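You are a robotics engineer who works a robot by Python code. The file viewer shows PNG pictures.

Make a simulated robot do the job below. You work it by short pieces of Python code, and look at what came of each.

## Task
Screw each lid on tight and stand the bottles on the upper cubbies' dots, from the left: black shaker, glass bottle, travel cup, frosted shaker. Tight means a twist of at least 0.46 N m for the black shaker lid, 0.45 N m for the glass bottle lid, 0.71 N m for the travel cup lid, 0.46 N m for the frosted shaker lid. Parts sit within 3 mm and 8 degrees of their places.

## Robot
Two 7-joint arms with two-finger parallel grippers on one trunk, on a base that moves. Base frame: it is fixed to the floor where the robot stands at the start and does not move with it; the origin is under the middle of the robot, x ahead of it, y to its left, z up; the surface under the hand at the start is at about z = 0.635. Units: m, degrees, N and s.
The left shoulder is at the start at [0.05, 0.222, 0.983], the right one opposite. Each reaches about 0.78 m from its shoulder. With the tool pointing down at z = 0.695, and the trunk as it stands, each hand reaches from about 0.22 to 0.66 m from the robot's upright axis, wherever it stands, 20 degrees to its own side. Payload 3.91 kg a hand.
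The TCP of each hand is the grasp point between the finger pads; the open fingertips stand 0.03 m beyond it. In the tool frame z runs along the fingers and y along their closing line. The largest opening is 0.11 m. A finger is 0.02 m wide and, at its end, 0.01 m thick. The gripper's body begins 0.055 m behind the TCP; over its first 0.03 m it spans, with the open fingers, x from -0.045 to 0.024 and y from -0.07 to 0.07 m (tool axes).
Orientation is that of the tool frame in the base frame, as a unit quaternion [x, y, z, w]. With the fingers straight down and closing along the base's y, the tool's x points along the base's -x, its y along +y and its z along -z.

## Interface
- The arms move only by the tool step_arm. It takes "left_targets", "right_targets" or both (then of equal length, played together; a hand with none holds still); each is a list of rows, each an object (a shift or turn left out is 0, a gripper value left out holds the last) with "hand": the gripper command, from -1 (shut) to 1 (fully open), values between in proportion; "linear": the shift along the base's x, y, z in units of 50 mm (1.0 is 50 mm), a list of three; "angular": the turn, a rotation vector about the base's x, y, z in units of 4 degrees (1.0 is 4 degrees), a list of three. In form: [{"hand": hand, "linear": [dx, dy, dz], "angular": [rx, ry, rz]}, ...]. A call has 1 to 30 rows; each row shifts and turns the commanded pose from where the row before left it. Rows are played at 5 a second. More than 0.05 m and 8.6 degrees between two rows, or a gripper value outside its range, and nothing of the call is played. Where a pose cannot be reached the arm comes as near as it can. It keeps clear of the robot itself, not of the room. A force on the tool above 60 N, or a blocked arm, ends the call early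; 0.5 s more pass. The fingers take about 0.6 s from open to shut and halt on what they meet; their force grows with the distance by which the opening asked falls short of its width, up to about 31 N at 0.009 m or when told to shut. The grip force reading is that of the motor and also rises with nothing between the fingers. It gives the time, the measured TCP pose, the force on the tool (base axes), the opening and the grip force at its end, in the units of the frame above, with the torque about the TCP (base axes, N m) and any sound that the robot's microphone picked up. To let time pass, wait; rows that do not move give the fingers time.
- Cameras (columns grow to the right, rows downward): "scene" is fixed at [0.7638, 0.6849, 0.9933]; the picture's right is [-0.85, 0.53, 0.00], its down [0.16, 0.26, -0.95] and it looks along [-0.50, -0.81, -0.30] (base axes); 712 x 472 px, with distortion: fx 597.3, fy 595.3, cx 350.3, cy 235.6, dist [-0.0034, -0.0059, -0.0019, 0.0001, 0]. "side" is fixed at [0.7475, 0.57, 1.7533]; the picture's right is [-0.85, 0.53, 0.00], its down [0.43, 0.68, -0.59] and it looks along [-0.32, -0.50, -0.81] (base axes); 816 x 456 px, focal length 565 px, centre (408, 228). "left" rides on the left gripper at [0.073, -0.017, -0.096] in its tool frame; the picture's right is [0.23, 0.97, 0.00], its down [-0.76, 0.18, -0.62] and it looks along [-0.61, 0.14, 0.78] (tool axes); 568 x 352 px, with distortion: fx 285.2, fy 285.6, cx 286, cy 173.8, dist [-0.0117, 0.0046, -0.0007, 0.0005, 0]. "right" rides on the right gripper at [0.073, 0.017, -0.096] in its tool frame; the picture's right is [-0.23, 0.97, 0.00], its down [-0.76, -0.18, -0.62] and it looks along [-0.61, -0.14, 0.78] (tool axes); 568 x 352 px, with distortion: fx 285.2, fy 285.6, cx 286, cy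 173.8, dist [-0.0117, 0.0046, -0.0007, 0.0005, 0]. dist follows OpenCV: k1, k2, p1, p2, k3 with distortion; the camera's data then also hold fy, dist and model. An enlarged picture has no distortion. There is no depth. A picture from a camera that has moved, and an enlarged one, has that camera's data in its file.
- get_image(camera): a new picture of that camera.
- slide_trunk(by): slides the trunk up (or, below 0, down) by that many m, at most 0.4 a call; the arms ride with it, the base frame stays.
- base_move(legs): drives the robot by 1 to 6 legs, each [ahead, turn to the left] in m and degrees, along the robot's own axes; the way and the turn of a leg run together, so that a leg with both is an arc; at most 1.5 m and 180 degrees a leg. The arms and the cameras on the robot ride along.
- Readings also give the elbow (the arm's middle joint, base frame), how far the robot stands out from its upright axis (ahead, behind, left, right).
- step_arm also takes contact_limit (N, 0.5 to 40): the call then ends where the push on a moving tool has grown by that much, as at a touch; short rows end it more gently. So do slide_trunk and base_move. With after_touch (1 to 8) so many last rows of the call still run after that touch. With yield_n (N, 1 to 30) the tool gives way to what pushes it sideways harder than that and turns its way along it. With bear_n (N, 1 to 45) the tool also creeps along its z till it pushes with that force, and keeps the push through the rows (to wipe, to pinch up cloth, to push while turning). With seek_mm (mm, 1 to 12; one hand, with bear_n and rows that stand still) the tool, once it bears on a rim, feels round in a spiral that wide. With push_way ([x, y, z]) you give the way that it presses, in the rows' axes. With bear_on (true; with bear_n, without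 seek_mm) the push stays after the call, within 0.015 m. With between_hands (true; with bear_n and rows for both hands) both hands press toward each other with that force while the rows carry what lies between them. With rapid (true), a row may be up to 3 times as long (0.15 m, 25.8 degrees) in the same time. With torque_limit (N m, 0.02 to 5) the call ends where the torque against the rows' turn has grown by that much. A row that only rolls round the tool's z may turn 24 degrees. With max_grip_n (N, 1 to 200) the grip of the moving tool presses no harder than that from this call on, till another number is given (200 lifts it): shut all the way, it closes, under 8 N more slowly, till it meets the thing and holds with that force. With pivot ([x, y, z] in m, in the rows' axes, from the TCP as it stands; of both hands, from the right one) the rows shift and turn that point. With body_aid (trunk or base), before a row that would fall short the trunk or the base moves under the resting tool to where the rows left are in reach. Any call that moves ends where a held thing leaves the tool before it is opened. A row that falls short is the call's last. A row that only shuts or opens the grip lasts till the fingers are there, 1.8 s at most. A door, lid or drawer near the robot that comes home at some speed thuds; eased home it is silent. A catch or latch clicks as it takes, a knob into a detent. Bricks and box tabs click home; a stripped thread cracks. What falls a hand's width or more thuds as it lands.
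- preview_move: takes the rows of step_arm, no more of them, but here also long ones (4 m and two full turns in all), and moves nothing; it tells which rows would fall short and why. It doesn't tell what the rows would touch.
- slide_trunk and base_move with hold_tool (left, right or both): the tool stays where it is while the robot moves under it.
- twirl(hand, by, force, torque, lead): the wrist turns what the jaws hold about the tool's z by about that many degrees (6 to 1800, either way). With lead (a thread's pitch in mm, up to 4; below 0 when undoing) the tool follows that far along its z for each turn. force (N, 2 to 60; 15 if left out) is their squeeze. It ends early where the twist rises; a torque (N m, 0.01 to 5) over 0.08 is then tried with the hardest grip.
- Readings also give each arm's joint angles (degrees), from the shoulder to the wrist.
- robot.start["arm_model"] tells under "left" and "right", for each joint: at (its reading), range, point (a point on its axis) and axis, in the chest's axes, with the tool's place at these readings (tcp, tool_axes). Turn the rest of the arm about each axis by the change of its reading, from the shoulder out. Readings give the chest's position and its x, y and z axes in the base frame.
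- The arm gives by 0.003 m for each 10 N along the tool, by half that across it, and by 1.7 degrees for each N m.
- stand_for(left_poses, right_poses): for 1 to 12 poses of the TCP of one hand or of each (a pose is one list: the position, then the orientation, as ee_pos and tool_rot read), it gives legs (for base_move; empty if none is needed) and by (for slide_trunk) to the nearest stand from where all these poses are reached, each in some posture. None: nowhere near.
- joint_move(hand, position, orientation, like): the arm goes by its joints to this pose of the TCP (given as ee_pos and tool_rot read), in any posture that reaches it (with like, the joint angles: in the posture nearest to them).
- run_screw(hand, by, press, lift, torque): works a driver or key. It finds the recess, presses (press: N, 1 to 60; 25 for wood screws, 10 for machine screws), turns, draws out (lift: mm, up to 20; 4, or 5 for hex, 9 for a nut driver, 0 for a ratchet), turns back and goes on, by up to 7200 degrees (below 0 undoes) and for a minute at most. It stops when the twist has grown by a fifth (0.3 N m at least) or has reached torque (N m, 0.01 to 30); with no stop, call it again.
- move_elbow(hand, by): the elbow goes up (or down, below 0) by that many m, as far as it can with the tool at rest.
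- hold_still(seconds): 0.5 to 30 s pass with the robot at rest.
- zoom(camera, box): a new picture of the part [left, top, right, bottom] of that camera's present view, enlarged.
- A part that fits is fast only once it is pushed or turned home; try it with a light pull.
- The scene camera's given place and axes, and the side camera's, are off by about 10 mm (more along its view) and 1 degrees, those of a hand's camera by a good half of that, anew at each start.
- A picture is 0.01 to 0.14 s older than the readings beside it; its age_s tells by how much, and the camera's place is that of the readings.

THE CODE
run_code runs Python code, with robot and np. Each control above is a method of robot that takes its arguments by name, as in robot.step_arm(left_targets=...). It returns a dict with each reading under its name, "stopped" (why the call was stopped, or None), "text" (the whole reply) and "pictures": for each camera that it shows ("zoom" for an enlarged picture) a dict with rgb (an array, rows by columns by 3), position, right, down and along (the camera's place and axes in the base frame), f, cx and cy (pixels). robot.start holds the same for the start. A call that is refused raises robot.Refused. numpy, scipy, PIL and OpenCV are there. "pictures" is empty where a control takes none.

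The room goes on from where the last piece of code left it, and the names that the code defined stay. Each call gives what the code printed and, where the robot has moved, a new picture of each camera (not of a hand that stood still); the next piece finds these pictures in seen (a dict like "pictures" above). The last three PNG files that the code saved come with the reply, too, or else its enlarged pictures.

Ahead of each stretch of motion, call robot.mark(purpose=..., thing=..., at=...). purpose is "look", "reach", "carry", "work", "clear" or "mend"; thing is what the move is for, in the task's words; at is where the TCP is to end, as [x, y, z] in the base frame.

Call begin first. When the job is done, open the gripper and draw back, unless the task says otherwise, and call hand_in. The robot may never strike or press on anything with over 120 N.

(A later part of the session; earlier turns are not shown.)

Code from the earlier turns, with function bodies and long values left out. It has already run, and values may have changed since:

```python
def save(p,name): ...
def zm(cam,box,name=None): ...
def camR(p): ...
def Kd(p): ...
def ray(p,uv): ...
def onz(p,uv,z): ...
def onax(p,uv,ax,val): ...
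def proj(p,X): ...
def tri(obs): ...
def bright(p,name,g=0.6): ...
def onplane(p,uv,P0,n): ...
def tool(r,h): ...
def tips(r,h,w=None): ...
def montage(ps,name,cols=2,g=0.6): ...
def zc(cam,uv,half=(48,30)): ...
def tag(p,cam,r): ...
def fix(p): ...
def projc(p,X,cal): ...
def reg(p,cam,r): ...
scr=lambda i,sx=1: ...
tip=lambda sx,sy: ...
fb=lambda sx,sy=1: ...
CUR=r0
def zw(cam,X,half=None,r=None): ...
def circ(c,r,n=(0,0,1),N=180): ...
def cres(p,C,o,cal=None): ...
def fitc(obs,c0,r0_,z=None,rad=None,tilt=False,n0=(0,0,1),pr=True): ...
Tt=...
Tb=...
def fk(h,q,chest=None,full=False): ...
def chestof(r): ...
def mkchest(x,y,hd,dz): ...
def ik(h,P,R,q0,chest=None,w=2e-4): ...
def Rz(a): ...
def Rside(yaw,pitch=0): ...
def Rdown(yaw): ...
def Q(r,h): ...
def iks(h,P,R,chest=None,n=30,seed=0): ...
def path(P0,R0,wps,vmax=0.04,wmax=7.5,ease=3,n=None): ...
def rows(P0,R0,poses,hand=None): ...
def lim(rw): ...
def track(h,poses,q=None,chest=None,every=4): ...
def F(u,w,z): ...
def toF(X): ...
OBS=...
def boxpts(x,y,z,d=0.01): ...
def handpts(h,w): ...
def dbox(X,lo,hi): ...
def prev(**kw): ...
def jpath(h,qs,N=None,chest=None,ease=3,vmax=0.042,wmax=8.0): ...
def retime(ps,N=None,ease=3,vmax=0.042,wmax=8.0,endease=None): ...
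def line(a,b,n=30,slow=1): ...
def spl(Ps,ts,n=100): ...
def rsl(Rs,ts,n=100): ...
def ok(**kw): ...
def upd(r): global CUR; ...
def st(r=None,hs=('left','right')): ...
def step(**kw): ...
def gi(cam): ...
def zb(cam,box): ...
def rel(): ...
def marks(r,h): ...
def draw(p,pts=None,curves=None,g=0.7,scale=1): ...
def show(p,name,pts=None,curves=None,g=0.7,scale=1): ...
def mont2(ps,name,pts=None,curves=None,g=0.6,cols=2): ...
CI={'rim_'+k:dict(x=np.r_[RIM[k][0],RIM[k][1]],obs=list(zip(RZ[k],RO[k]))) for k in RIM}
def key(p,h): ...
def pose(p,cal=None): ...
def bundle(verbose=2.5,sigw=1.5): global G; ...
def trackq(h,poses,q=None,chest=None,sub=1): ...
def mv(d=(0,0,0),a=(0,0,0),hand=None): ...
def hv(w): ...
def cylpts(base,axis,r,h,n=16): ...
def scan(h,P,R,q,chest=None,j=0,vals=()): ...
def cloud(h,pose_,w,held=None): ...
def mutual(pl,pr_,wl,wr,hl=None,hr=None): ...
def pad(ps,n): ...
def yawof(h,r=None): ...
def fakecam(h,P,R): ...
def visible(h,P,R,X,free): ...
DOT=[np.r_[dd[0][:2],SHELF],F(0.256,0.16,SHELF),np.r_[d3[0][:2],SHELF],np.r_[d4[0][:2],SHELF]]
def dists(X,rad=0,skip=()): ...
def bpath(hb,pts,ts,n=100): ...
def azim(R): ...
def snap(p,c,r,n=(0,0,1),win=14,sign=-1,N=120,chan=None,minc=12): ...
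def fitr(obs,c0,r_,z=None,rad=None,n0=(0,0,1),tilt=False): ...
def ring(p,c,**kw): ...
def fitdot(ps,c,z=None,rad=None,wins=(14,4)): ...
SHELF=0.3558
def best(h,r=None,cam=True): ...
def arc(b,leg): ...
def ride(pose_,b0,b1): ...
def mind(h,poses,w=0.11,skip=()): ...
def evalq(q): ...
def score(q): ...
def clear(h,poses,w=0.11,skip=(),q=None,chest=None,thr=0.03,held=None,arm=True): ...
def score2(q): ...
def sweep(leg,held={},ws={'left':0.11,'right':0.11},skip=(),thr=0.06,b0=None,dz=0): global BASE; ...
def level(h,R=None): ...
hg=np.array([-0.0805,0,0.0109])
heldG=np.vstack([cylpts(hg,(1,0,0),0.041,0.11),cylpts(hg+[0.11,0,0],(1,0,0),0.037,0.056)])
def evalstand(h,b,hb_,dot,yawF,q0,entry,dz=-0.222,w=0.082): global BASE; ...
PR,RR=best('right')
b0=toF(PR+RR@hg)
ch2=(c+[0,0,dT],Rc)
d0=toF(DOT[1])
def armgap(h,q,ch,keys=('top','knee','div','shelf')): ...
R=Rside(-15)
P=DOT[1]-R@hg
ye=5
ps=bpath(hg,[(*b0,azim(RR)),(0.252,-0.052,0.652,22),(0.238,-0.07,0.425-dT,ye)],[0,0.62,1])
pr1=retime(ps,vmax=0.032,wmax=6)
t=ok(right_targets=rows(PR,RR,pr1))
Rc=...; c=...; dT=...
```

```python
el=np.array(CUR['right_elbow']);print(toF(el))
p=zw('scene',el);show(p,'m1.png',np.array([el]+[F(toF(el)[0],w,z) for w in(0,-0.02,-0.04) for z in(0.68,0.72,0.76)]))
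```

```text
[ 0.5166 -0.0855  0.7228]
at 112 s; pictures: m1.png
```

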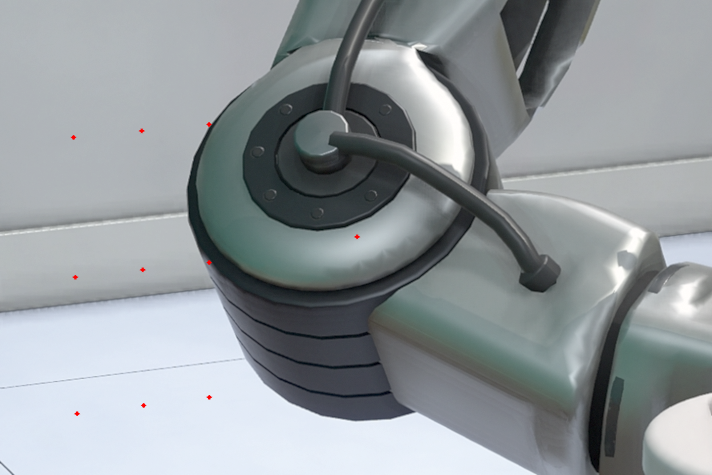

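```python
r=upd(robot.slide_trunk(by=-0.162));st()
print(armgap('right',Q(CUR,'right'),chestof(CUR)))
F1=[zw('left',DOT[1],(48,30)),zw('left',DOT[0],(48,30))]
mont2(F1,'m1.png',None,[circ(d,0.05) for d in DOT])
```

```text
t 114.5 stopped None base [-0.1512, -0.0529, 36.8] chest [-0.1513, -0.0554, 0.7611]
left [0.0117 0.4264 0.7247] z [-0.004 -0.001 -1.   ] x [-0.911 -0.412  0.004] w 0.1101 g 0.0 F [1.0, 0.3, 0.2] T [-0.01, 0.03, 0.0] q [105.9, 58.3, -81.3, 100.4, 103.0, -110.2, 32.6] el [-0.2584, 0.4462, 0.8118]
right [0.2739 0.1673 0.5168] z [ 0.996  0.088 -0.001] x [0.001 0.    1.   ] w 0.0814 g 30.7 F [0.0, -0.5, -2.8] T [-0.03, 0.02, -0.02] q [47.2, 10.9, -90.3, 91.9, -39.4, -115.2, -83.0] el [0.2181, -0.1035, 0.5583]
(array([ 0.22, -0.1 ,  0.56]), {'top': 0.038, 'knee': 0.06, 'div': 0.109, 'shelf': 0.157})
m1.png tile 568 351
at 114 s; pictures: scene, right, left, side, m1.png
```

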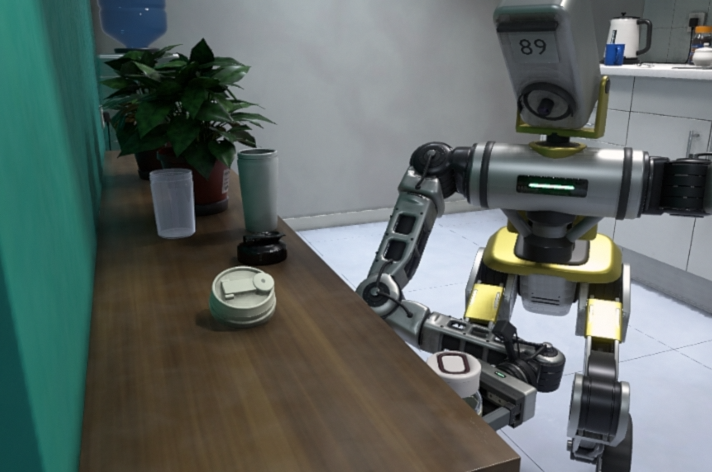

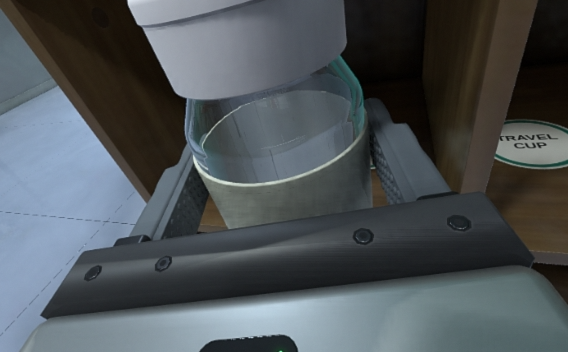

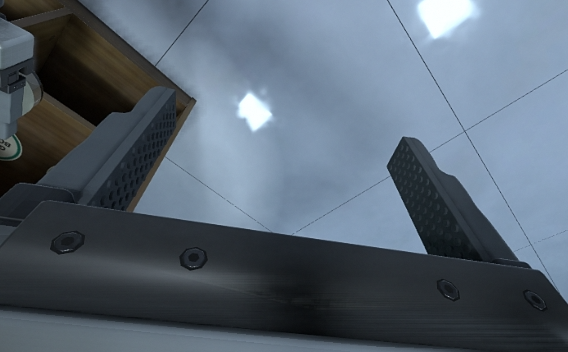

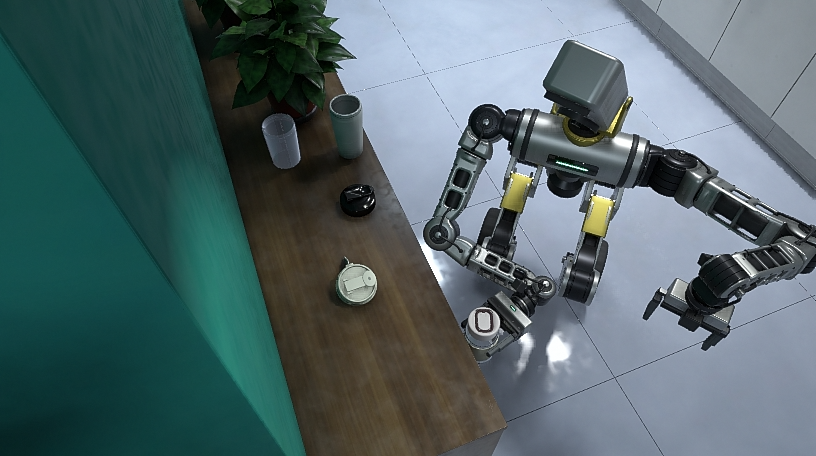

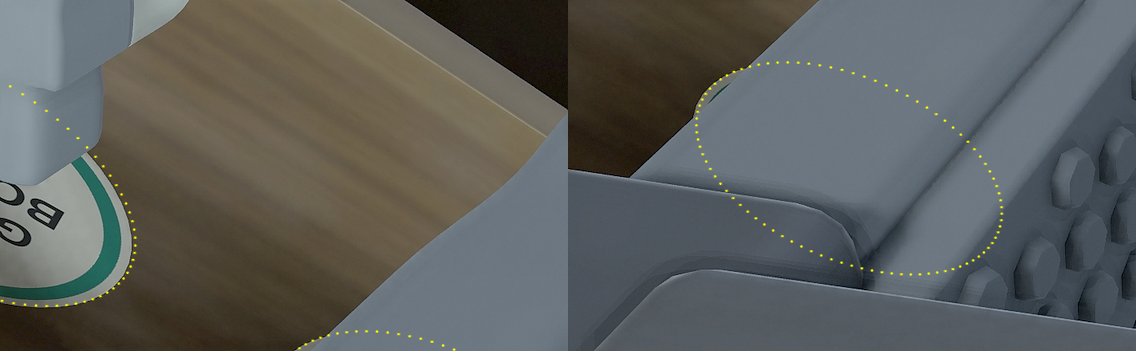

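```python
p=zw('right',DOT[2],(64,40));a=fitdot([p],DOT[2],z=SHELF,wins=(8,3));a=fitdot([p],a[0],rad=0.05005,wins=(3,));print(DOT[2])
PR,RR=best('right');b0=toF(PR+RR@hg);print(b0)
ps=bpath(hg,[(*b0,azim(RR)),(0.239,-0.005,0.40,-2),(0.244,0.075,0.378,-11),(d0[0],d0[1]-0.001,SHELF+0.008,-16)],[0,0.3,0.63,1]);ps[0]=(PR,RR)
ps=[(p,r,1+0.8*i/100) for i,(p,r) in enumerate(ps)]
pr2=retime(ps,vmax=0.033,wmax=5);print(lim(rows(PR,RR,pr2)));qe=track('right',pr2,every=3);clear('right',pr2,w=0.082,held=heldG,thr=0.04);print(armgap('right',qe,chestof(CUR)))
print(ok(right_targets=rows(PR,RR,pr2)))
```

```text
dot [ 0.4758 -0.0712  0.3558] F [0.437  0.1615 0.3558] dia 0.1016 50 52
dot [ 0.4714 -0.0681  0.3593] F [0.4348 0.1565 0.3593] dia 0.1001 51 52
[ 0.4735 -0.069   0.3558]
[ 0.2371 -0.07    0.4352]
(13, np.float64(0.0262), np.float64(2.82))
0 [0.281 0.166 0.511] [  46.   11.  -89.   91.  -41. -114.  -83.] el [ 0.21 -0.11  0.56] 
3 [0.342 0.154 0.479] [  45.   12.  -85.   78.  -38. -108.  -77.] el [ 0.22 -0.11  0.55] 
6 [0.408 0.139 0.46 ] [  47.   10.  -81.   63.  -35. -102.  -72.] el [ 0.22 -0.1   0.56] 
9 [0.465 0.122 0.449] [ 49.   8. -78.  48. -33. -94. -67.] el [ 0.22 -0.08  0.57] 
12 [0.496 0.111 0.444] [ 51.   6. -77.  39. -32. -88. -65.] el [ 0.22 -0.07  0.58] 
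right clear: [('held', 'shelf', 0.008, 12), ('fore', 'div', 0.01, 12), ('finger', 'div', 0.022, 12), ('body', 'div', 0.027, 12), ('elbow', 'top', 0.028, 12), ('held', 'top', 0.03, 1), ('held', 'loop', 0.037, 10), ('held', 'div', 0.038, 12)]
(array([ 0.22, -0.07,  0.58]), {'top': 0.035, 'knee': 0.075, 'div': 0.015, 'shelf': 0.053})
every row is in reach
at 114 s; pictures: scene, side, 310_zoom.png
```

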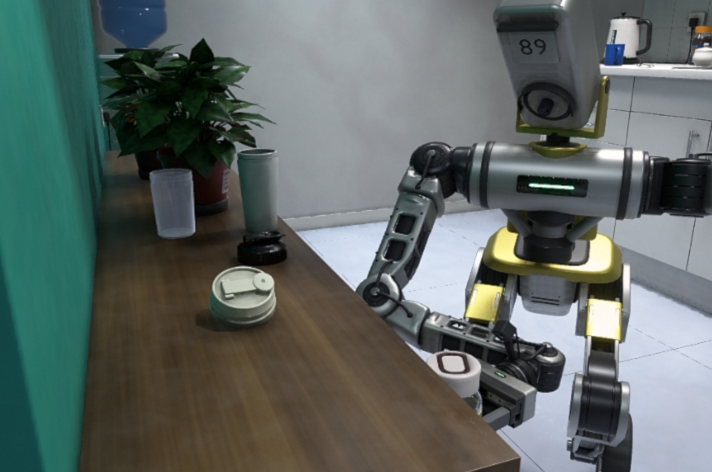

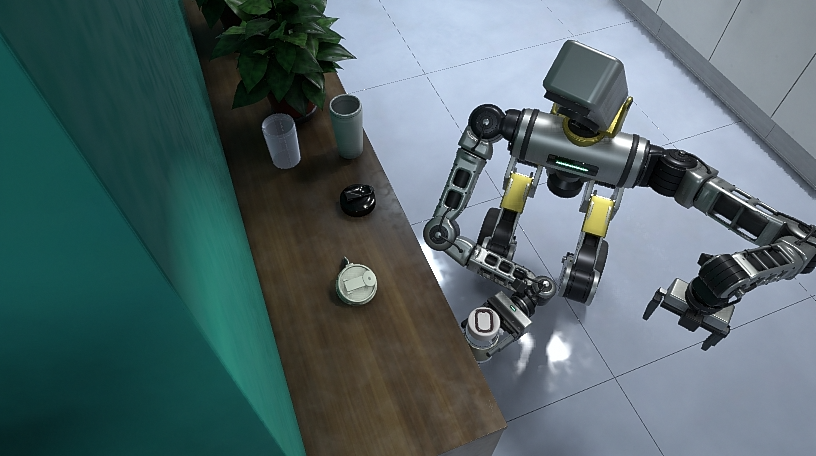

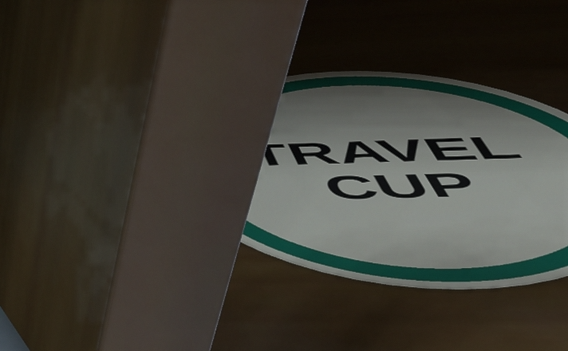

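```python
ps=bpath(hg,[(*b0,azim(RR)),(0.239,-0.005,0.40,-2),(0.244,0.075,0.378,-12),(d0[0],d0[1]-0.001,SHELF+0.008,-18)],[0,0.3,0.63,1]);ps[0]=(PR,RR)
ps=[(p,r,1+0.8*i/100) for i,(p,r) in enumerate(ps)]
pr2=retime(ps,vmax=0.033,wmax=5);qe=trackq('right',pr2)[-1];print(np.round(qe),armgap('right',qe[:7],chestof(CUR)));clear('right',pr2,w=0.082,held=heldG,thr=0.03)
t=ok(right_targets=rows(PR,RR,pr2));print(t)
if t.startswith('every'):
    r=step(right_targets=rows(PR,RR,pr2))
    P,R=best('right');print('base',P+R@hg,'err',P+R@hg-DOT[1],R[:,0],armgap('right',Q(CUR,'right'),chestof(CUR)))
    P2,R2=fk('right',Q(CUR,'right'));print('fk err',P2+R2@hg-DOT[1]);P2,R2=tool(CUR,'right');print('tcp err',P2+R2@hg-DOT[1])
    F2=[zw('left',DOT[1],(48,30)),zw('left',P,(48,30))]
    mont2(F2,'m1.png',marks(CUR,'right'),[circ(DOT[1],0.05),circ(P+R@hg+[0,0,0.0245],0.041)])
```

```text
[ 51.   4. -77.  35. -32. -88. -64.   0.   0.] (array([ 0.21, -0.06,  0.58]), {'top': 0.041, 'knee': 0.074, 'div': 0.019, 'shelf': 0.053})
right clear: [('held', 'shelf', 0.008, 12), ('fore', 'div', 0.014, 12), ('finger', 'div', 0.023, 12), ('body', 'div', 0.03, 12)]
every row is in reach
t 117.4 stopped None base [-0.1512, -0.0529, 36.8] chest [-0.1513, -0.0554, 0.761]
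left [0.0117 0.4265 0.7242] z [-0.004 -0.001 -1.   ] x [-0.911 -0.412  0.004] w 0.1101 g 0.0 F [0.9, -0.7, 0.0] T [-0.01, 0.0, 0.01] q [105.8, 58.4, -81.4, 100.5, 102.9, -110.2, 32.7] el [-0.2578, 0.4424, 0.8124]
right [0.4956 0.1125 0.4426] z [ 0.951 -0.309 -0.001] x [0.002 0.001 1.   ] w 0.0814 g 30.2 F [-0.4, -0.3, -2.7] T [0.04, 0.05, 0.04] q [48.1, 2.6, -64.9, 33.9, -43.4, -85.6, -66.9] el [0.2005, -0.0646, 0.5693]
  * right joints allow a turn about the tool's z of [180.0, -110.0]
base [0.5059 0.1084 0.3623] err [-0.0011  0.0003  0.0065] [0.0019 0.0013 1.    ] (array([ 0.2 , -0.06,  0.57]), {'top': 0.054, 'knee': 0.059, 'div': 0.022, 'shelf': 0.051})
fk err [-0.001   0.      0.0058]
tcp err [-0.0012  0.0009  0.0063]
m1.png tile 568 351
at 117 s; pictures: scene, right, side, m1.png
```

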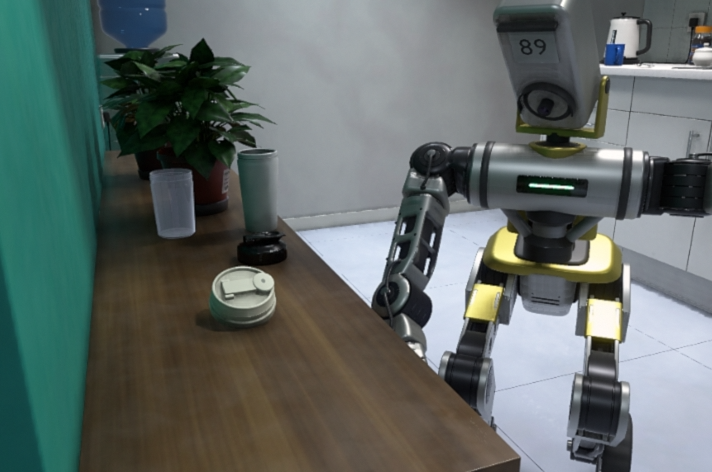

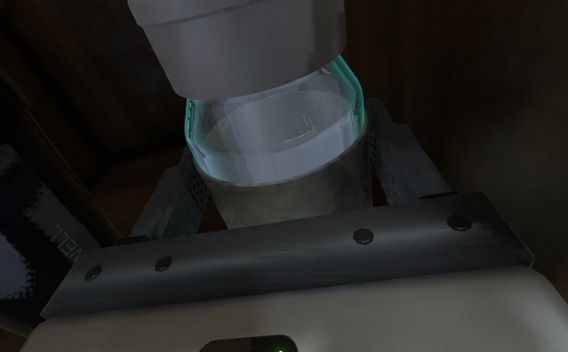

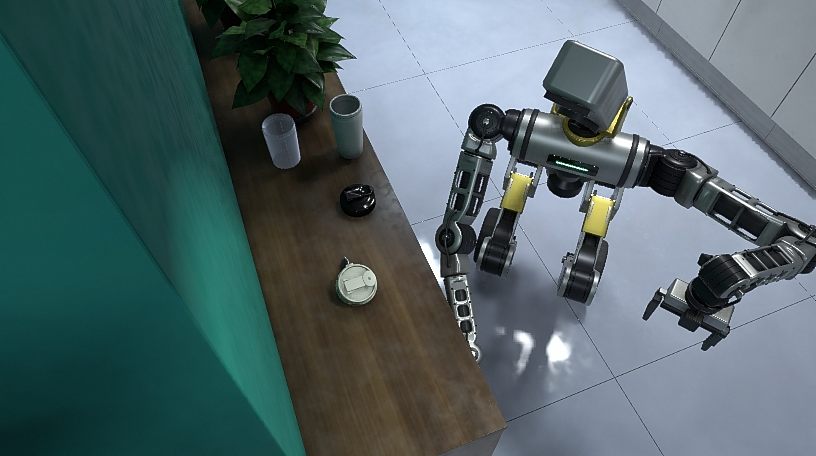

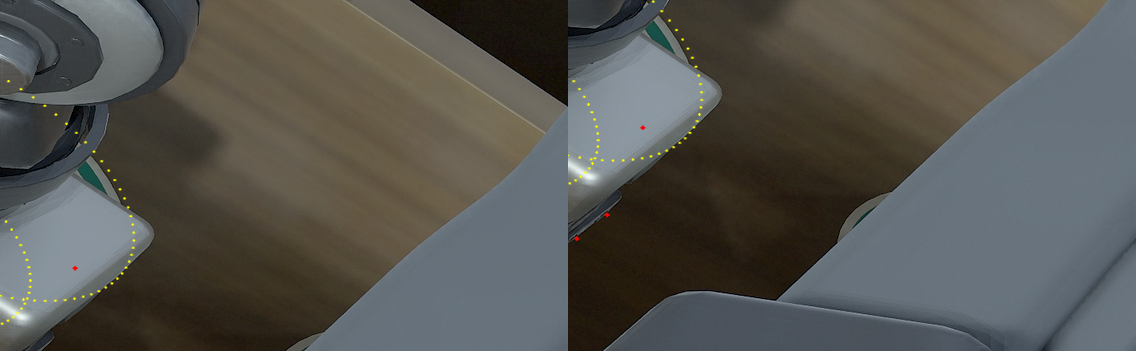

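```python
r=step(right_targets=[mv((0.0008,-0.0003,-0.002))]+[mv((0,0,-0.0015))]*6,contact_limit=3)
P,R=best('right');print('base',P+R@hg,'err',P+R@hg-DOT[1],R[:,0])
P2,R2=fk('right',Q(CUR,'right'));print('fk err',P2+R2@hg-DOT[1])
```

```text
t 119.2 stopped stopped in row 7 (right hand): the force on the tool changed by as much as was asked; the commanded pose now lies on the row's line, as far along as the tool got base [-0.1512, -0.0529, 36.8] chest [-0.1514, -0.0554, 0.761]
left [0.0119 0.4257 0.7231] z [-0.004 -0.001 -1.   ] x [-0.911 -0.412  0.004] w 0.1101 g 0.1 F [-0.9, -0.7, -0.2] T [-0.01, 0.0, -0.04] q [105.8, 58.4, -81.4, 100.5, 102.9, -110.1, 32.7] el [-0.2578, 0.4424, 0.8124]
right [0.4963 0.1116 0.4358] z [ 0.951 -0.309  0.002] x [-0.001  0.002  1.   ] w 0.0814 g 29.9 F [-0.5, -1.0, -1.1] T [-0.09, -0.1, 0.01] q [48.5, 0.8, -65.2, 29.5, -43.8, -84.1, -64.9] el [0.1974, -0.0553, 0.5716]
  * right joints allow a turn about the tool's z of [190.0, -110.0]
  * stopped in row 7 (right hand) the force on the tool changed by as much as was asked; the commanded pose now lies on the row's line, as far along as the tool got
base [0.5071 0.1081 0.3558] err [ 0.0001 -0.      0.    ] [-0.0011  0.0034  1.    ]
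fk err [-0.      0.0001 -0.0006]
at 119 s; pictures: scene, right, side
```

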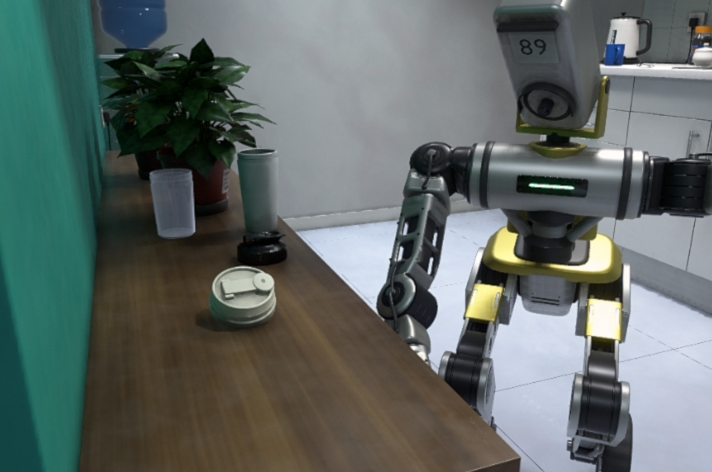

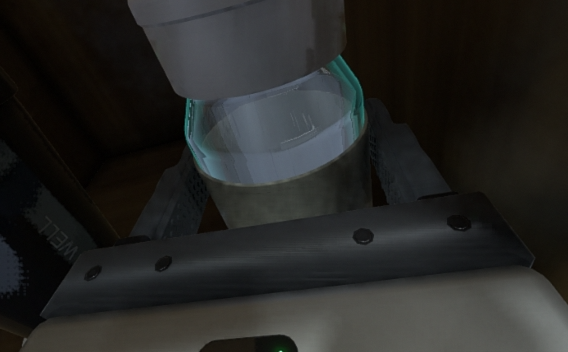

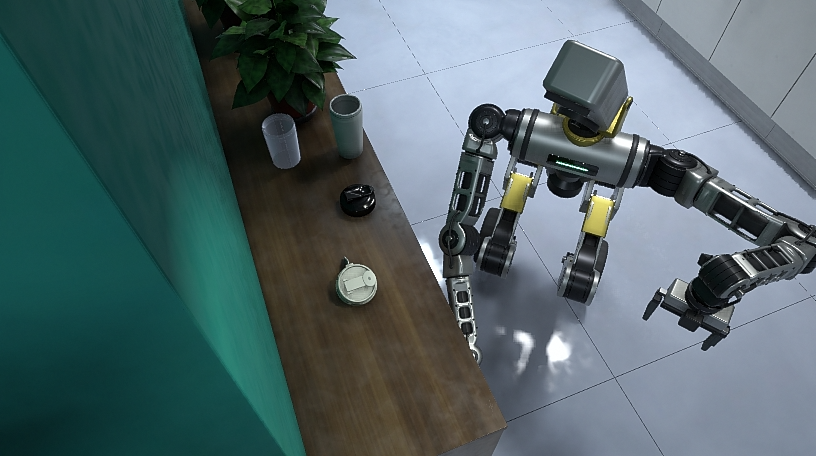

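```python
OBS['glass']=[DOT[1][:2].copy(),0.041,SHELF,SHELF+0.165]
PR,RR=tool(CUR,'right');Pm=PR-0.06*RR[:,2]+[0,0,0.004];Pout=F(0.24,0.025,0.465)
ps=list(zip(spl([PR,Pm,Pout],[0,0.48,1]),rsl([RR,RR,Rside(-8)],[0,0.35,1])))
pr_=[(PR,RR)]*2+retime(ps,vmax=0.028);qe=track('right',pr_,every=3);clear('right',pr_,w=0.099,thr=0.035)
rr=rows(PR,RR,pr_,[hv(0.089)]+[hv(0.099)]*(len(pr_)-1));t=ok(right_targets=rr);print(t)
if t.startswith('every'):
    robot.mark(purpose='clear',thing='glass bottle',at=Pout.tolist())
    r=step(right_targets=rr)
    D5=[zw('right',DOT[1]+[0,0,0.025],(128,80))]
    show(D5[0],'m1.png',None,[circ(DOT[1],0.05),circ(DOT[1]+[0,0,0.0245],0.041),circ(DOT[1]+[0,0,0.094],0.041)],g=0.55,scale=2)
```

```text
0 [0.496 0.112 0.436] [ 48.   1. -65.  30. -44. -84. -65.] el [ 0.2  -0.06  0.57] 
3 [0.477 0.118 0.436] [ 47.   1. -65.  35. -44. -88. -67.] el [ 0.19 -0.06  0.56] 
6 [0.414 0.138 0.446] [ 41.   5. -69.  55. -46. -97. -74.] el [ 0.19 -0.09  0.54] 
9 [0.378 0.148 0.465] [  39.    8.  -71.   68.  -48. -101.  -79.] el [ 0.19 -0.11  0.54] 
right clear: [('finger', 'glass', 0.008, 3), ('finger', 'div', 0.014, 0), ('fore', 'div', 0.02, 1), ('elbow', 'knee', 0.022, 7), ('body', 'glass', 0.023, 0), ('body', 'div', 0.03, 0), ('body', 'shelf', 0.033, 0)]
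every row is in reach
t 122.1 stopped None base [-0.1512, -0.0529, 36.8] chest [-0.1515, -0.0554, 0.7609]
left [0.0118 0.4257 0.7232] z [-0.004 -0.001 -1.   ] x [-0.911 -0.412  0.004] w 0.1101 g 0.0 F [0.0, 0.7, 0.2] T [-0.02, 0.03, 0.01] q [105.8, 58.4, -81.3, 100.5, 102.9, -110.2, 32.6] el [-0.2564, 0.4475, 0.8087]
right [0.3789 0.1471 0.4671] z [ 0.99  -0.14  -0.003] x [ 0.003 -0.004  1.   ] w 0.0991 g 0.1 F [-0.3, 0.1, 0.1] T [0.04, 0.02, 0.0] q [40.3, 8.3, -72.1, 67.9, -45.9, -101.2, -78.1] el [0.1935, -0.1045, 0.5408]
  * right joints allow a turn about the tool's z of [10.0, -140.0]
at 122 s; pictures: scene, right, side, m1.png
```

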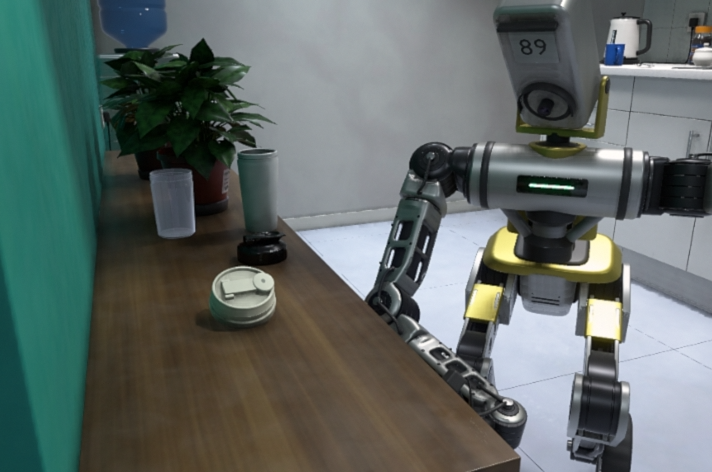

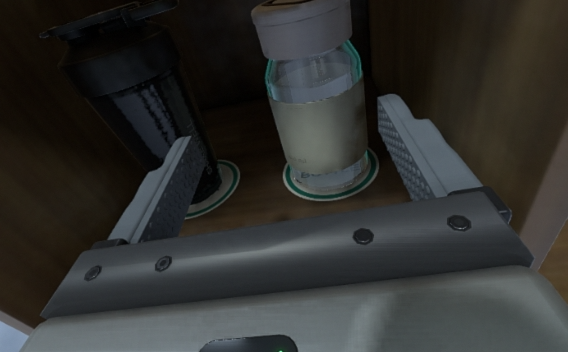

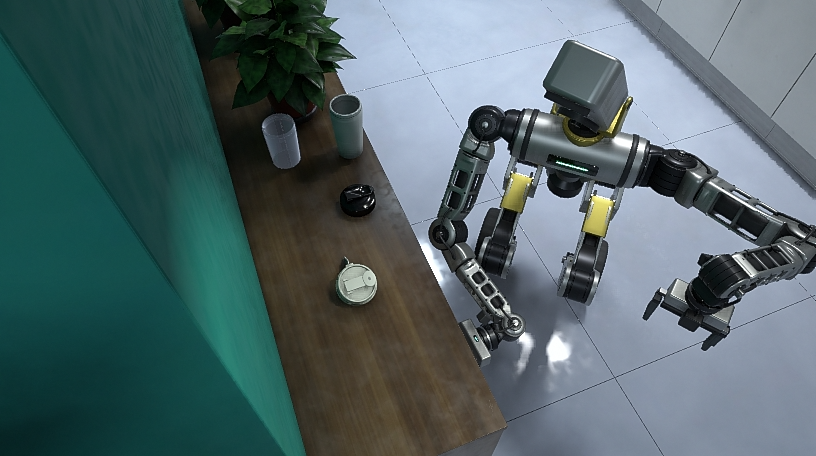

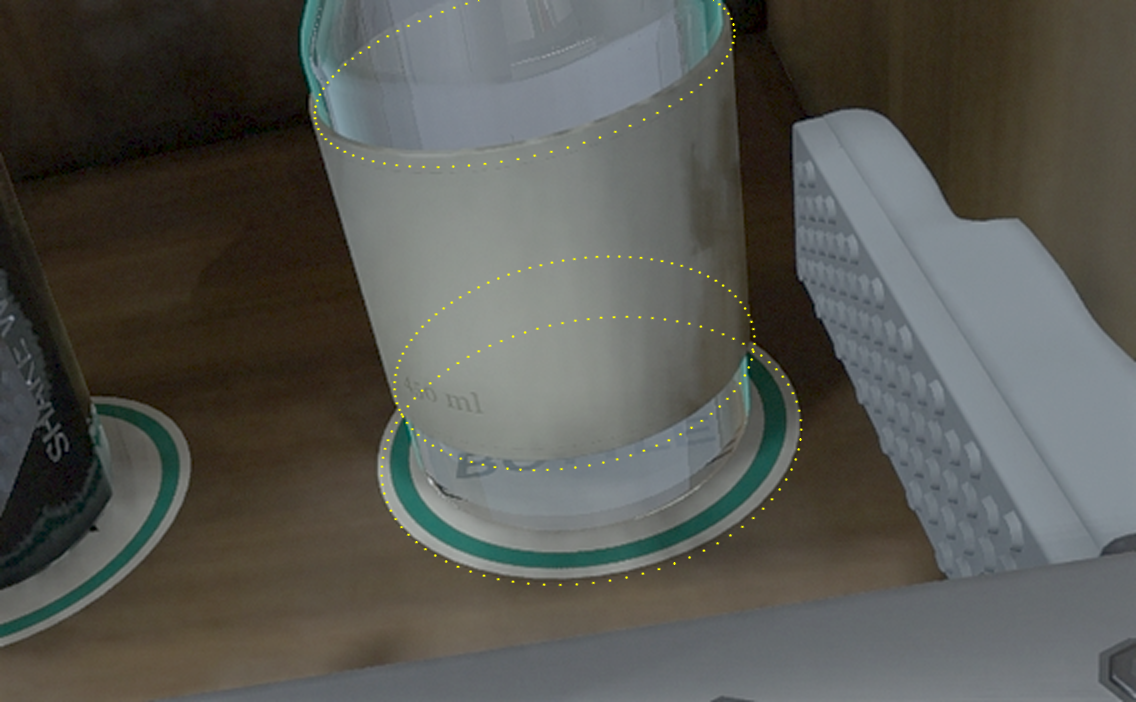

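```python
a=fitdot([D5[0]],DOT[1]+[0,0,0.002],rad=0.05005,wins=(3,2))
h2=lambda L:[((x-0.5)/2,(y-0.5)/2) for x,y in L]
b=fitc([(D5[0],dict(L=(310-0.5)/2,R=(733-0.5)/2,p=h2([(420,156),(600,127),(690,82)])))],a[0]+[0,0,0.094],0.041,rad=0.041);print('top',(b[0]-a[0])*1e3)
b=fitc([(D5[0],dict(p=h2([(410,422),(540,460),(650,436),(720,393),(747,352)])))],a[0]+[0,0,0.0245],0.041,rad=0.041,z=a[0][2]+0.0245);print('low',(b[0]-a[0])*1e3)
b=fitc([(D5[0],dict(L=(310-0.5)/2,R=(733-0.5)/2,p=h2([(420,156),(600,127),(690,82)])))],a[0]+[0,0,0.094],0.041,rad=0.041,z=a[0][2]+0.094);print('top z fixed',(b[0]-a[0])*1e3)
show(D5[0],'m1.png',None,[circ(a[0],0.05),circ(a[0]+[0,0,0.0245],0.041),circ(a[0]+[0,0,0.094],0.041)],g=0.55,scale=2)
```

```text
dot [0.5065 0.1085 0.3585] F [0.2547 0.1583 0.3585] dia 0.1001 78 78
c [0.5062 0.1084 0.452 ] dia 0.0820 n  res [ 0.1  0.2  0.6 -0.4 -0.2]
top [-0.2945 -0.1544 93.5817]
c [0.5072 0.1085 0.383 ] dia 0.0820 n  res [ 0.1 -0.1  0.2 -0.2  0.2]
low [ 0.6478 -0.0089 24.5   ]
c [0.5054 0.1085 0.4525] dia 0.0820 n  res [-0.3  0.5  0.5 -0.5 -0.2]
top z fixed [-1.0811 -0.0407 94.    ]
at 122 s; pictures: m1.png
```

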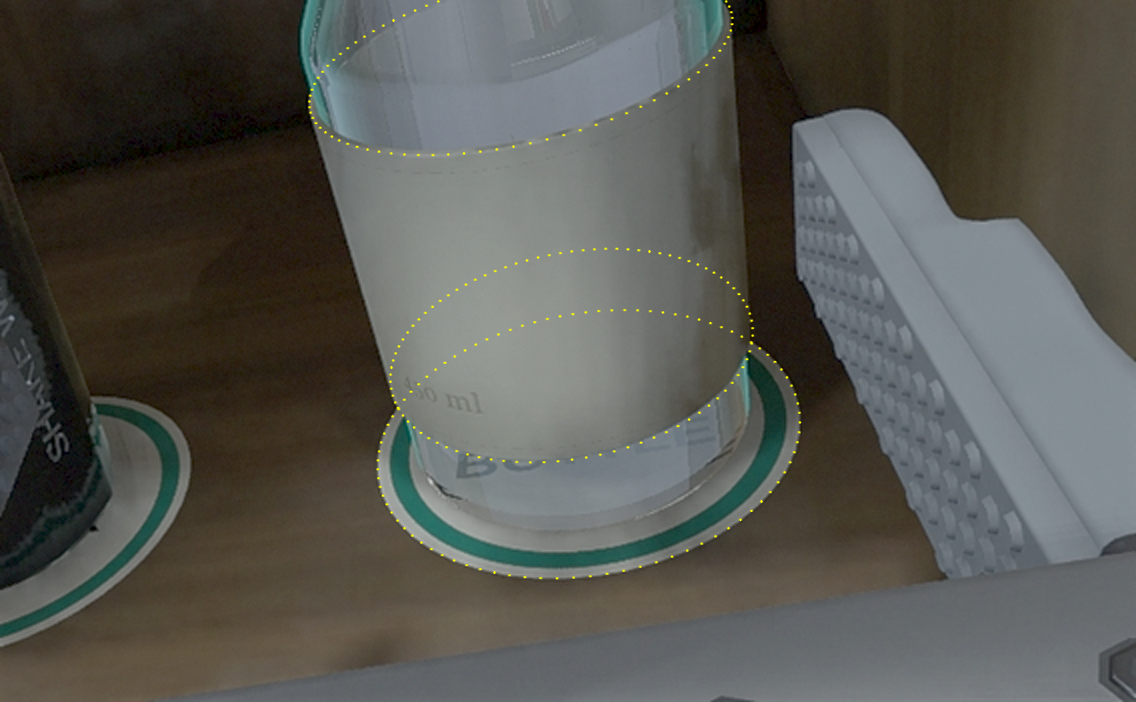

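```python
PR,RR=tool(CUR,'right');bcur=np.array(CUR['robot x, y, heading']);c,Rc=chestof(CUR)
leg=[0.10,-47.5];bT=arc(bcur,leg);print(bT,toF(np.r_[bT[:2],0]));up=0.165
chT=mkchest(*bT,c[2]+up-0.9845)
cT=CI['rim_travel']['x'][:3].copy();RgT=Rside(-22);gT=np.r_[cT[:2],0.70]-0.011*RgT[:,2]
OBS['plant']=[np.array([0.367,-0.67]),0.17,0.73,0.97];OBS['leaf1']=[np.array([0.385,-0.505]),0.015,0.732,0.80];OBS['leaf2']=[np.array([0.345,-0.485]),0.018,0.755,0.82]
for (u,w,z,yaw) in((0.27,-0.10,0.60,5),(0.27,-0.12,0.60,12),(0.30,-0.11,0.60,5),(0.24,-0.11,0.60,5)):
    Pe=F(u,w,z);ps=list(zip(spl([PR,F(0.24,-0.07,0.49),Pe],[0,0.5,1]),rsl([RR,Rside(yaw)],[0,1])))
    pr_=retime(ps,vmax=0.036);T=trackq('right',pr_);qe=T[-1,:7]
    print((u,w,z,yaw),np.round(qe),T[:,7].max().round(4),[armgap('right',qe,(c+[0,0,up*f_],Rc),('top','knee')) for f_ in(0,0.2,0.5)])
    a0=ride((Pe+[0,0,up],Rside(yaw)),bcur,bT);print('   at T3',a0[0],azim(a0[1]),fk('right',qe,chT,True)[2][3])
```

```text
[ -0.0565  -0.031  -10.7   ] [ 0.496  -0.3692  0.    ]
(0.27, -0.1, 0.6, 5) [  37.   11.  -73.  110.  -58. -114. -109.] 0.0 [(array([ 0.19, -0.12,  0.53]), {'top': 0.075, 'knee': 0.03}), (array([ 0.19, -0.12,  0.56]), {'top': 0.057, 'knee': 0.052}), (array([ 0.19, -0.12,  0.61]), {'top': 0.045, 'knee': 0.091})]
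   at T3 [ 0.3576 -0.1954  0.765 ] -42.50000000000001 [ 0.1244 -0.3283  0.6931]
(0.27, -0.12, 0.6, 12) [  40.   13.  -79.  115.  -54. -114. -107.] 0.0 [(array([ 0.2 , -0.13,  0.54]), {'top': 0.06, 'knee': 0.045}), (array([ 0.2 , -0.13,  0.57]), {'top': 0.042, 'knee': 0.067}), (array([ 0.2 , -0.13,  0.62]), {'top': 0.032, 'knee': 0.105})]
   at T3 [ 0.347  -0.1784  0.765 ] -35.50000000000001 [ 0.1298 -0.3405  0.7013]
(0.3, -0.11, 0.6, 5) [  31.   12.  -72.  117.  -64. -114. -113.] 0.0 [(array([ 0.18, -0.14,  0.51]), {'top': 0.093, 'knee': 0.018}), (array([ 0.18, -0.14,  0.55]), {'top': 0.074, 'knee': 0.041}), (array([ 0.18, -0.14,  0.59]), {'top': 0.056, 'knee': 0.077})]
   at T3 [ 0.3268 -0.2027  0.765 ] -42.50000000000001 [ 0.0987 -0.3326  0.6773]
(0.24, -0.11, 0.6, 5) [  40.    6.  -74.  103.  -55. -114. -107.] 0.0 [(array([ 0.19, -0.09,  0.54]), {'top': 0.078, 'knee': 0.024}), (array([ 0.19, -0.09,  0.57]), {'top': 0.063, 'knee': 0.05}), (array([ 0.19, -0.09,  0.62]), {'top': 0.055, 'knee': 0.093})]
   at T3 [ 0.3778 -0.1711  0.765 ] -42.50000000000001 [ 0.1425 -0.3054  0.7017]
at 122 s; pictures: none, as the robot has not moved
```

```python
Pe=F(0.275,-0.105,0.60);ps=list(zip(spl([PR,F(0.24,-0.07,0.49),Pe],[0,0.5,1]),rsl([RR,Rside(7)],[0,1])))
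pr_=retime(ps,vmax=0.036);print(lim(rows(PR,RR,pr_)));clear('right',pr_,w=0.11,thr=0.035)
rr=rows(PR,RR,pr_,1);t=ok(right_targets=rr);print(t)
if t.startswith('every'):
    robot.mark(purpose='reach',thing='travel cup',at=gT.tolist())
    r=step(right_targets=rr);c,Rc=chestof(CUR)
    gaps=[armgap('right',Q(CUR,'right'),(c+[0,0,up*f_],Rc),('top',))[1]['top'] for f_ in np.linspace(0,1,8)];print(gaps)
    if r['stopped'] is None and min(gaps)>0.018:
        r=upd(robot.slide_trunk(by=up));st();sweep(leg)
```

```text
(9, np.float64(0.0338), np.float64(3.0))
right clear: [('elbow', 'knee', 0.007, 3), ('fore', 'knee', 0.017, 3), ('finger', 'div', 0.022, 0), ('upper', 'knee', 0.024, 3)]
every row is in reach
t 124.3 stopped None base [-0.1512, -0.0529, 36.8] chest [-0.1514, -0.0554, 0.7608]
left [0.0119 0.4257 0.7232] z [-0.004 -0.001 -1.   ] x [-0.911 -0.412  0.004] w 0.1101 g 0.1 F [0.1, -0.3, 0.2] T [0.05, 0.0, -0.01] q [105.8, 58.4, -81.3, 100.5, 102.9, -110.2, 32.6] el [-0.2564, 0.4475, 0.8087]
right [0.243  0.1356 0.5969] z [0.992 0.124 0.001] x [-0.002  0.008  1.   ] w 0.1099 g 0.2 F [0.2, 0.5, 0.1] T [0.03, 0.0, 0.02] q [38.4, 12.7, -76.6, 112.8, -55.7, -115.4, -108.2] el [0.1982, -0.1286, 0.5341]
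  * right joints allow a turn about the tool's z of [0.0, -60.0]
[0.064, 0.051, 0.041, 0.036, 0.035, 0.036, 0.042, 0.053]
t 126.9 stopped None base [-0.1512, -0.0529, 36.8] chest [-0.1513, -0.0559, 0.9226]
left [0.0112 0.4263 0.8885] z [-0.004 -0.001 -1.   ] x [-0.911 -0.412  0.004] w 0.1101 g 0.1 F [0.5, 0.7, -0.1] T [0.01, 0.03, -0.02] q [105.9, 58.2, -81.1, 100.2, 103.0, -110.5, 32.6] el [-0.2575, 0.4474, 0.9724]
right [0.2431 0.1362 0.763 ] z [0.992 0.124 0.002] x [-0.003  0.008  1.   ] w 0.1099 g 0.1 F [-0.4, 0.6, -0.1] T [0.03, 0.03, 0.01] q [38.4, 12.6, -76.3, 113.0, -55.9, -115.3, -108.7] el [0.1977, -0.1317, 0.694]
left []
right [('elbow', 'top', 0.037, 0.3), ('elbow', 'div', 0.048, 0.5), ('upper', 'top', 0.054, 0.3), ('fore', 'top', 0.059, 0.3)]
knee gap 0.124 end [ -0.0565  -0.031  -10.7   ]
at 127 s; pictures: scene, right, left, side
```

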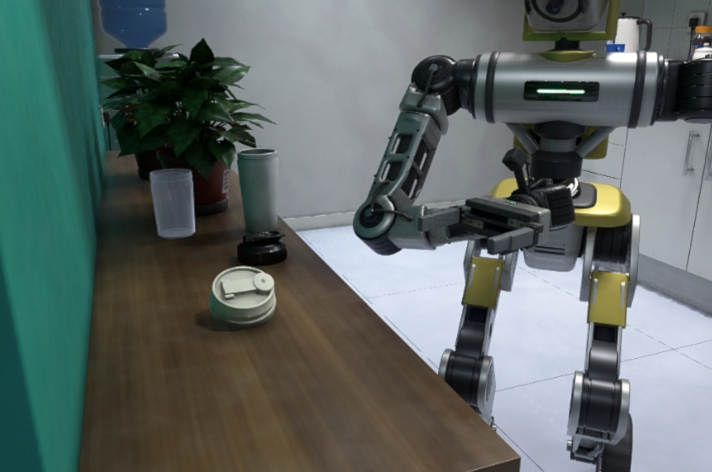

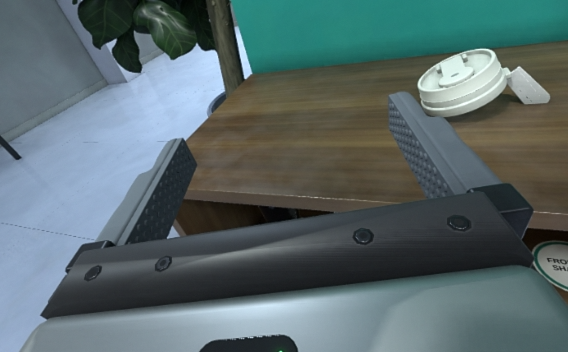

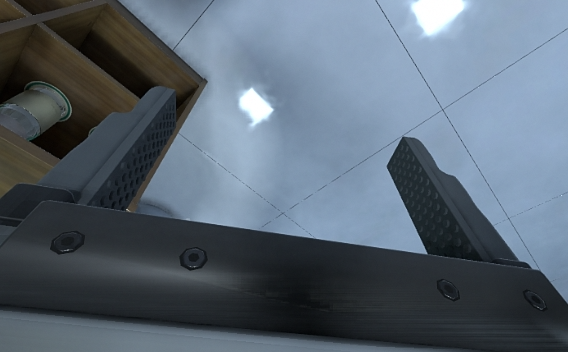

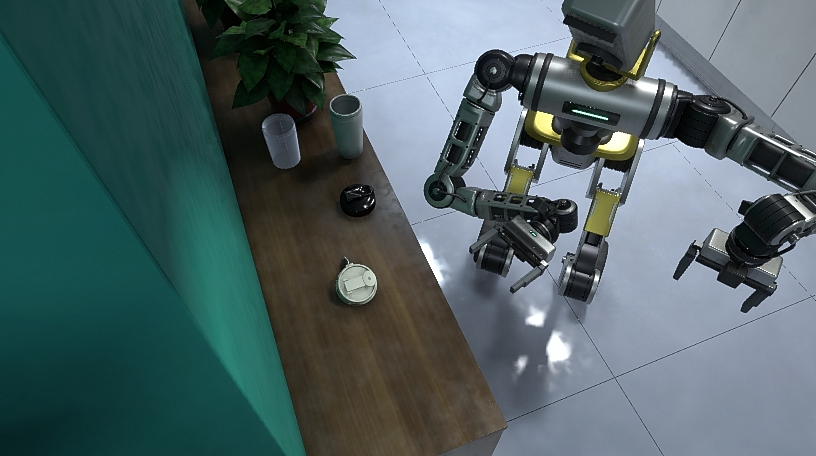

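```python
G1=zw('right',Tb[0]+[0,-0.015,0.01],(80,50))
robot.mark(purpose='reach',thing='travel cup and travel cup lid',at=gT.tolist())
r=upd(robot.base_move(legs=[leg]));st()
G2=[G1,zw('left',Tb[0]+[0,-0.01,0.015],(80,50)),zw('scene',Tb[0]+[0,0,0.015]),zw('side',Tb[0]+[0,0,0.015])]
mont2(G2,'m1.png',None,None,g=0.8);mont2(G2,'m2.png',None,[circ(*Tt),circ(*Tb)],g=0.8)
```

```text
t 129.6 stopped None base [-0.0528, -0.0326, -9.9] chest [-0.0545, -0.0332, 0.9234]
left [0.4072 0.1785 0.8896] z [-0.004  0.001 -1.   ] x [-0.923  0.384  0.004] w 0.1101 g 0.1 F [0.6, 0.3, -0.1] T [0.0, -0.01, 0.0] q [105.9, 58.2, -81.0, 100.2, 103.0, -110.7, 32.6] el [0.2388, 0.3852, 0.9748]
right [ 0.354  -0.1904  0.7635] z [ 0.768 -0.641  0.002] x [0.004 0.007 1.   ] w 0.1099 g 0.0 F [0.3, 0.0, 0.2] T [0.0, 0.0, 0.0] q [38.4, 12.6, -76.3, 113.0, -55.9, -115.3, -108.7] el [0.1285, -0.3401, 0.6951]
m1.png tile 816 475
m2.png tile 816 475
at 130 s; pictures: scene, right, left, side, m1.png, m2.png
```

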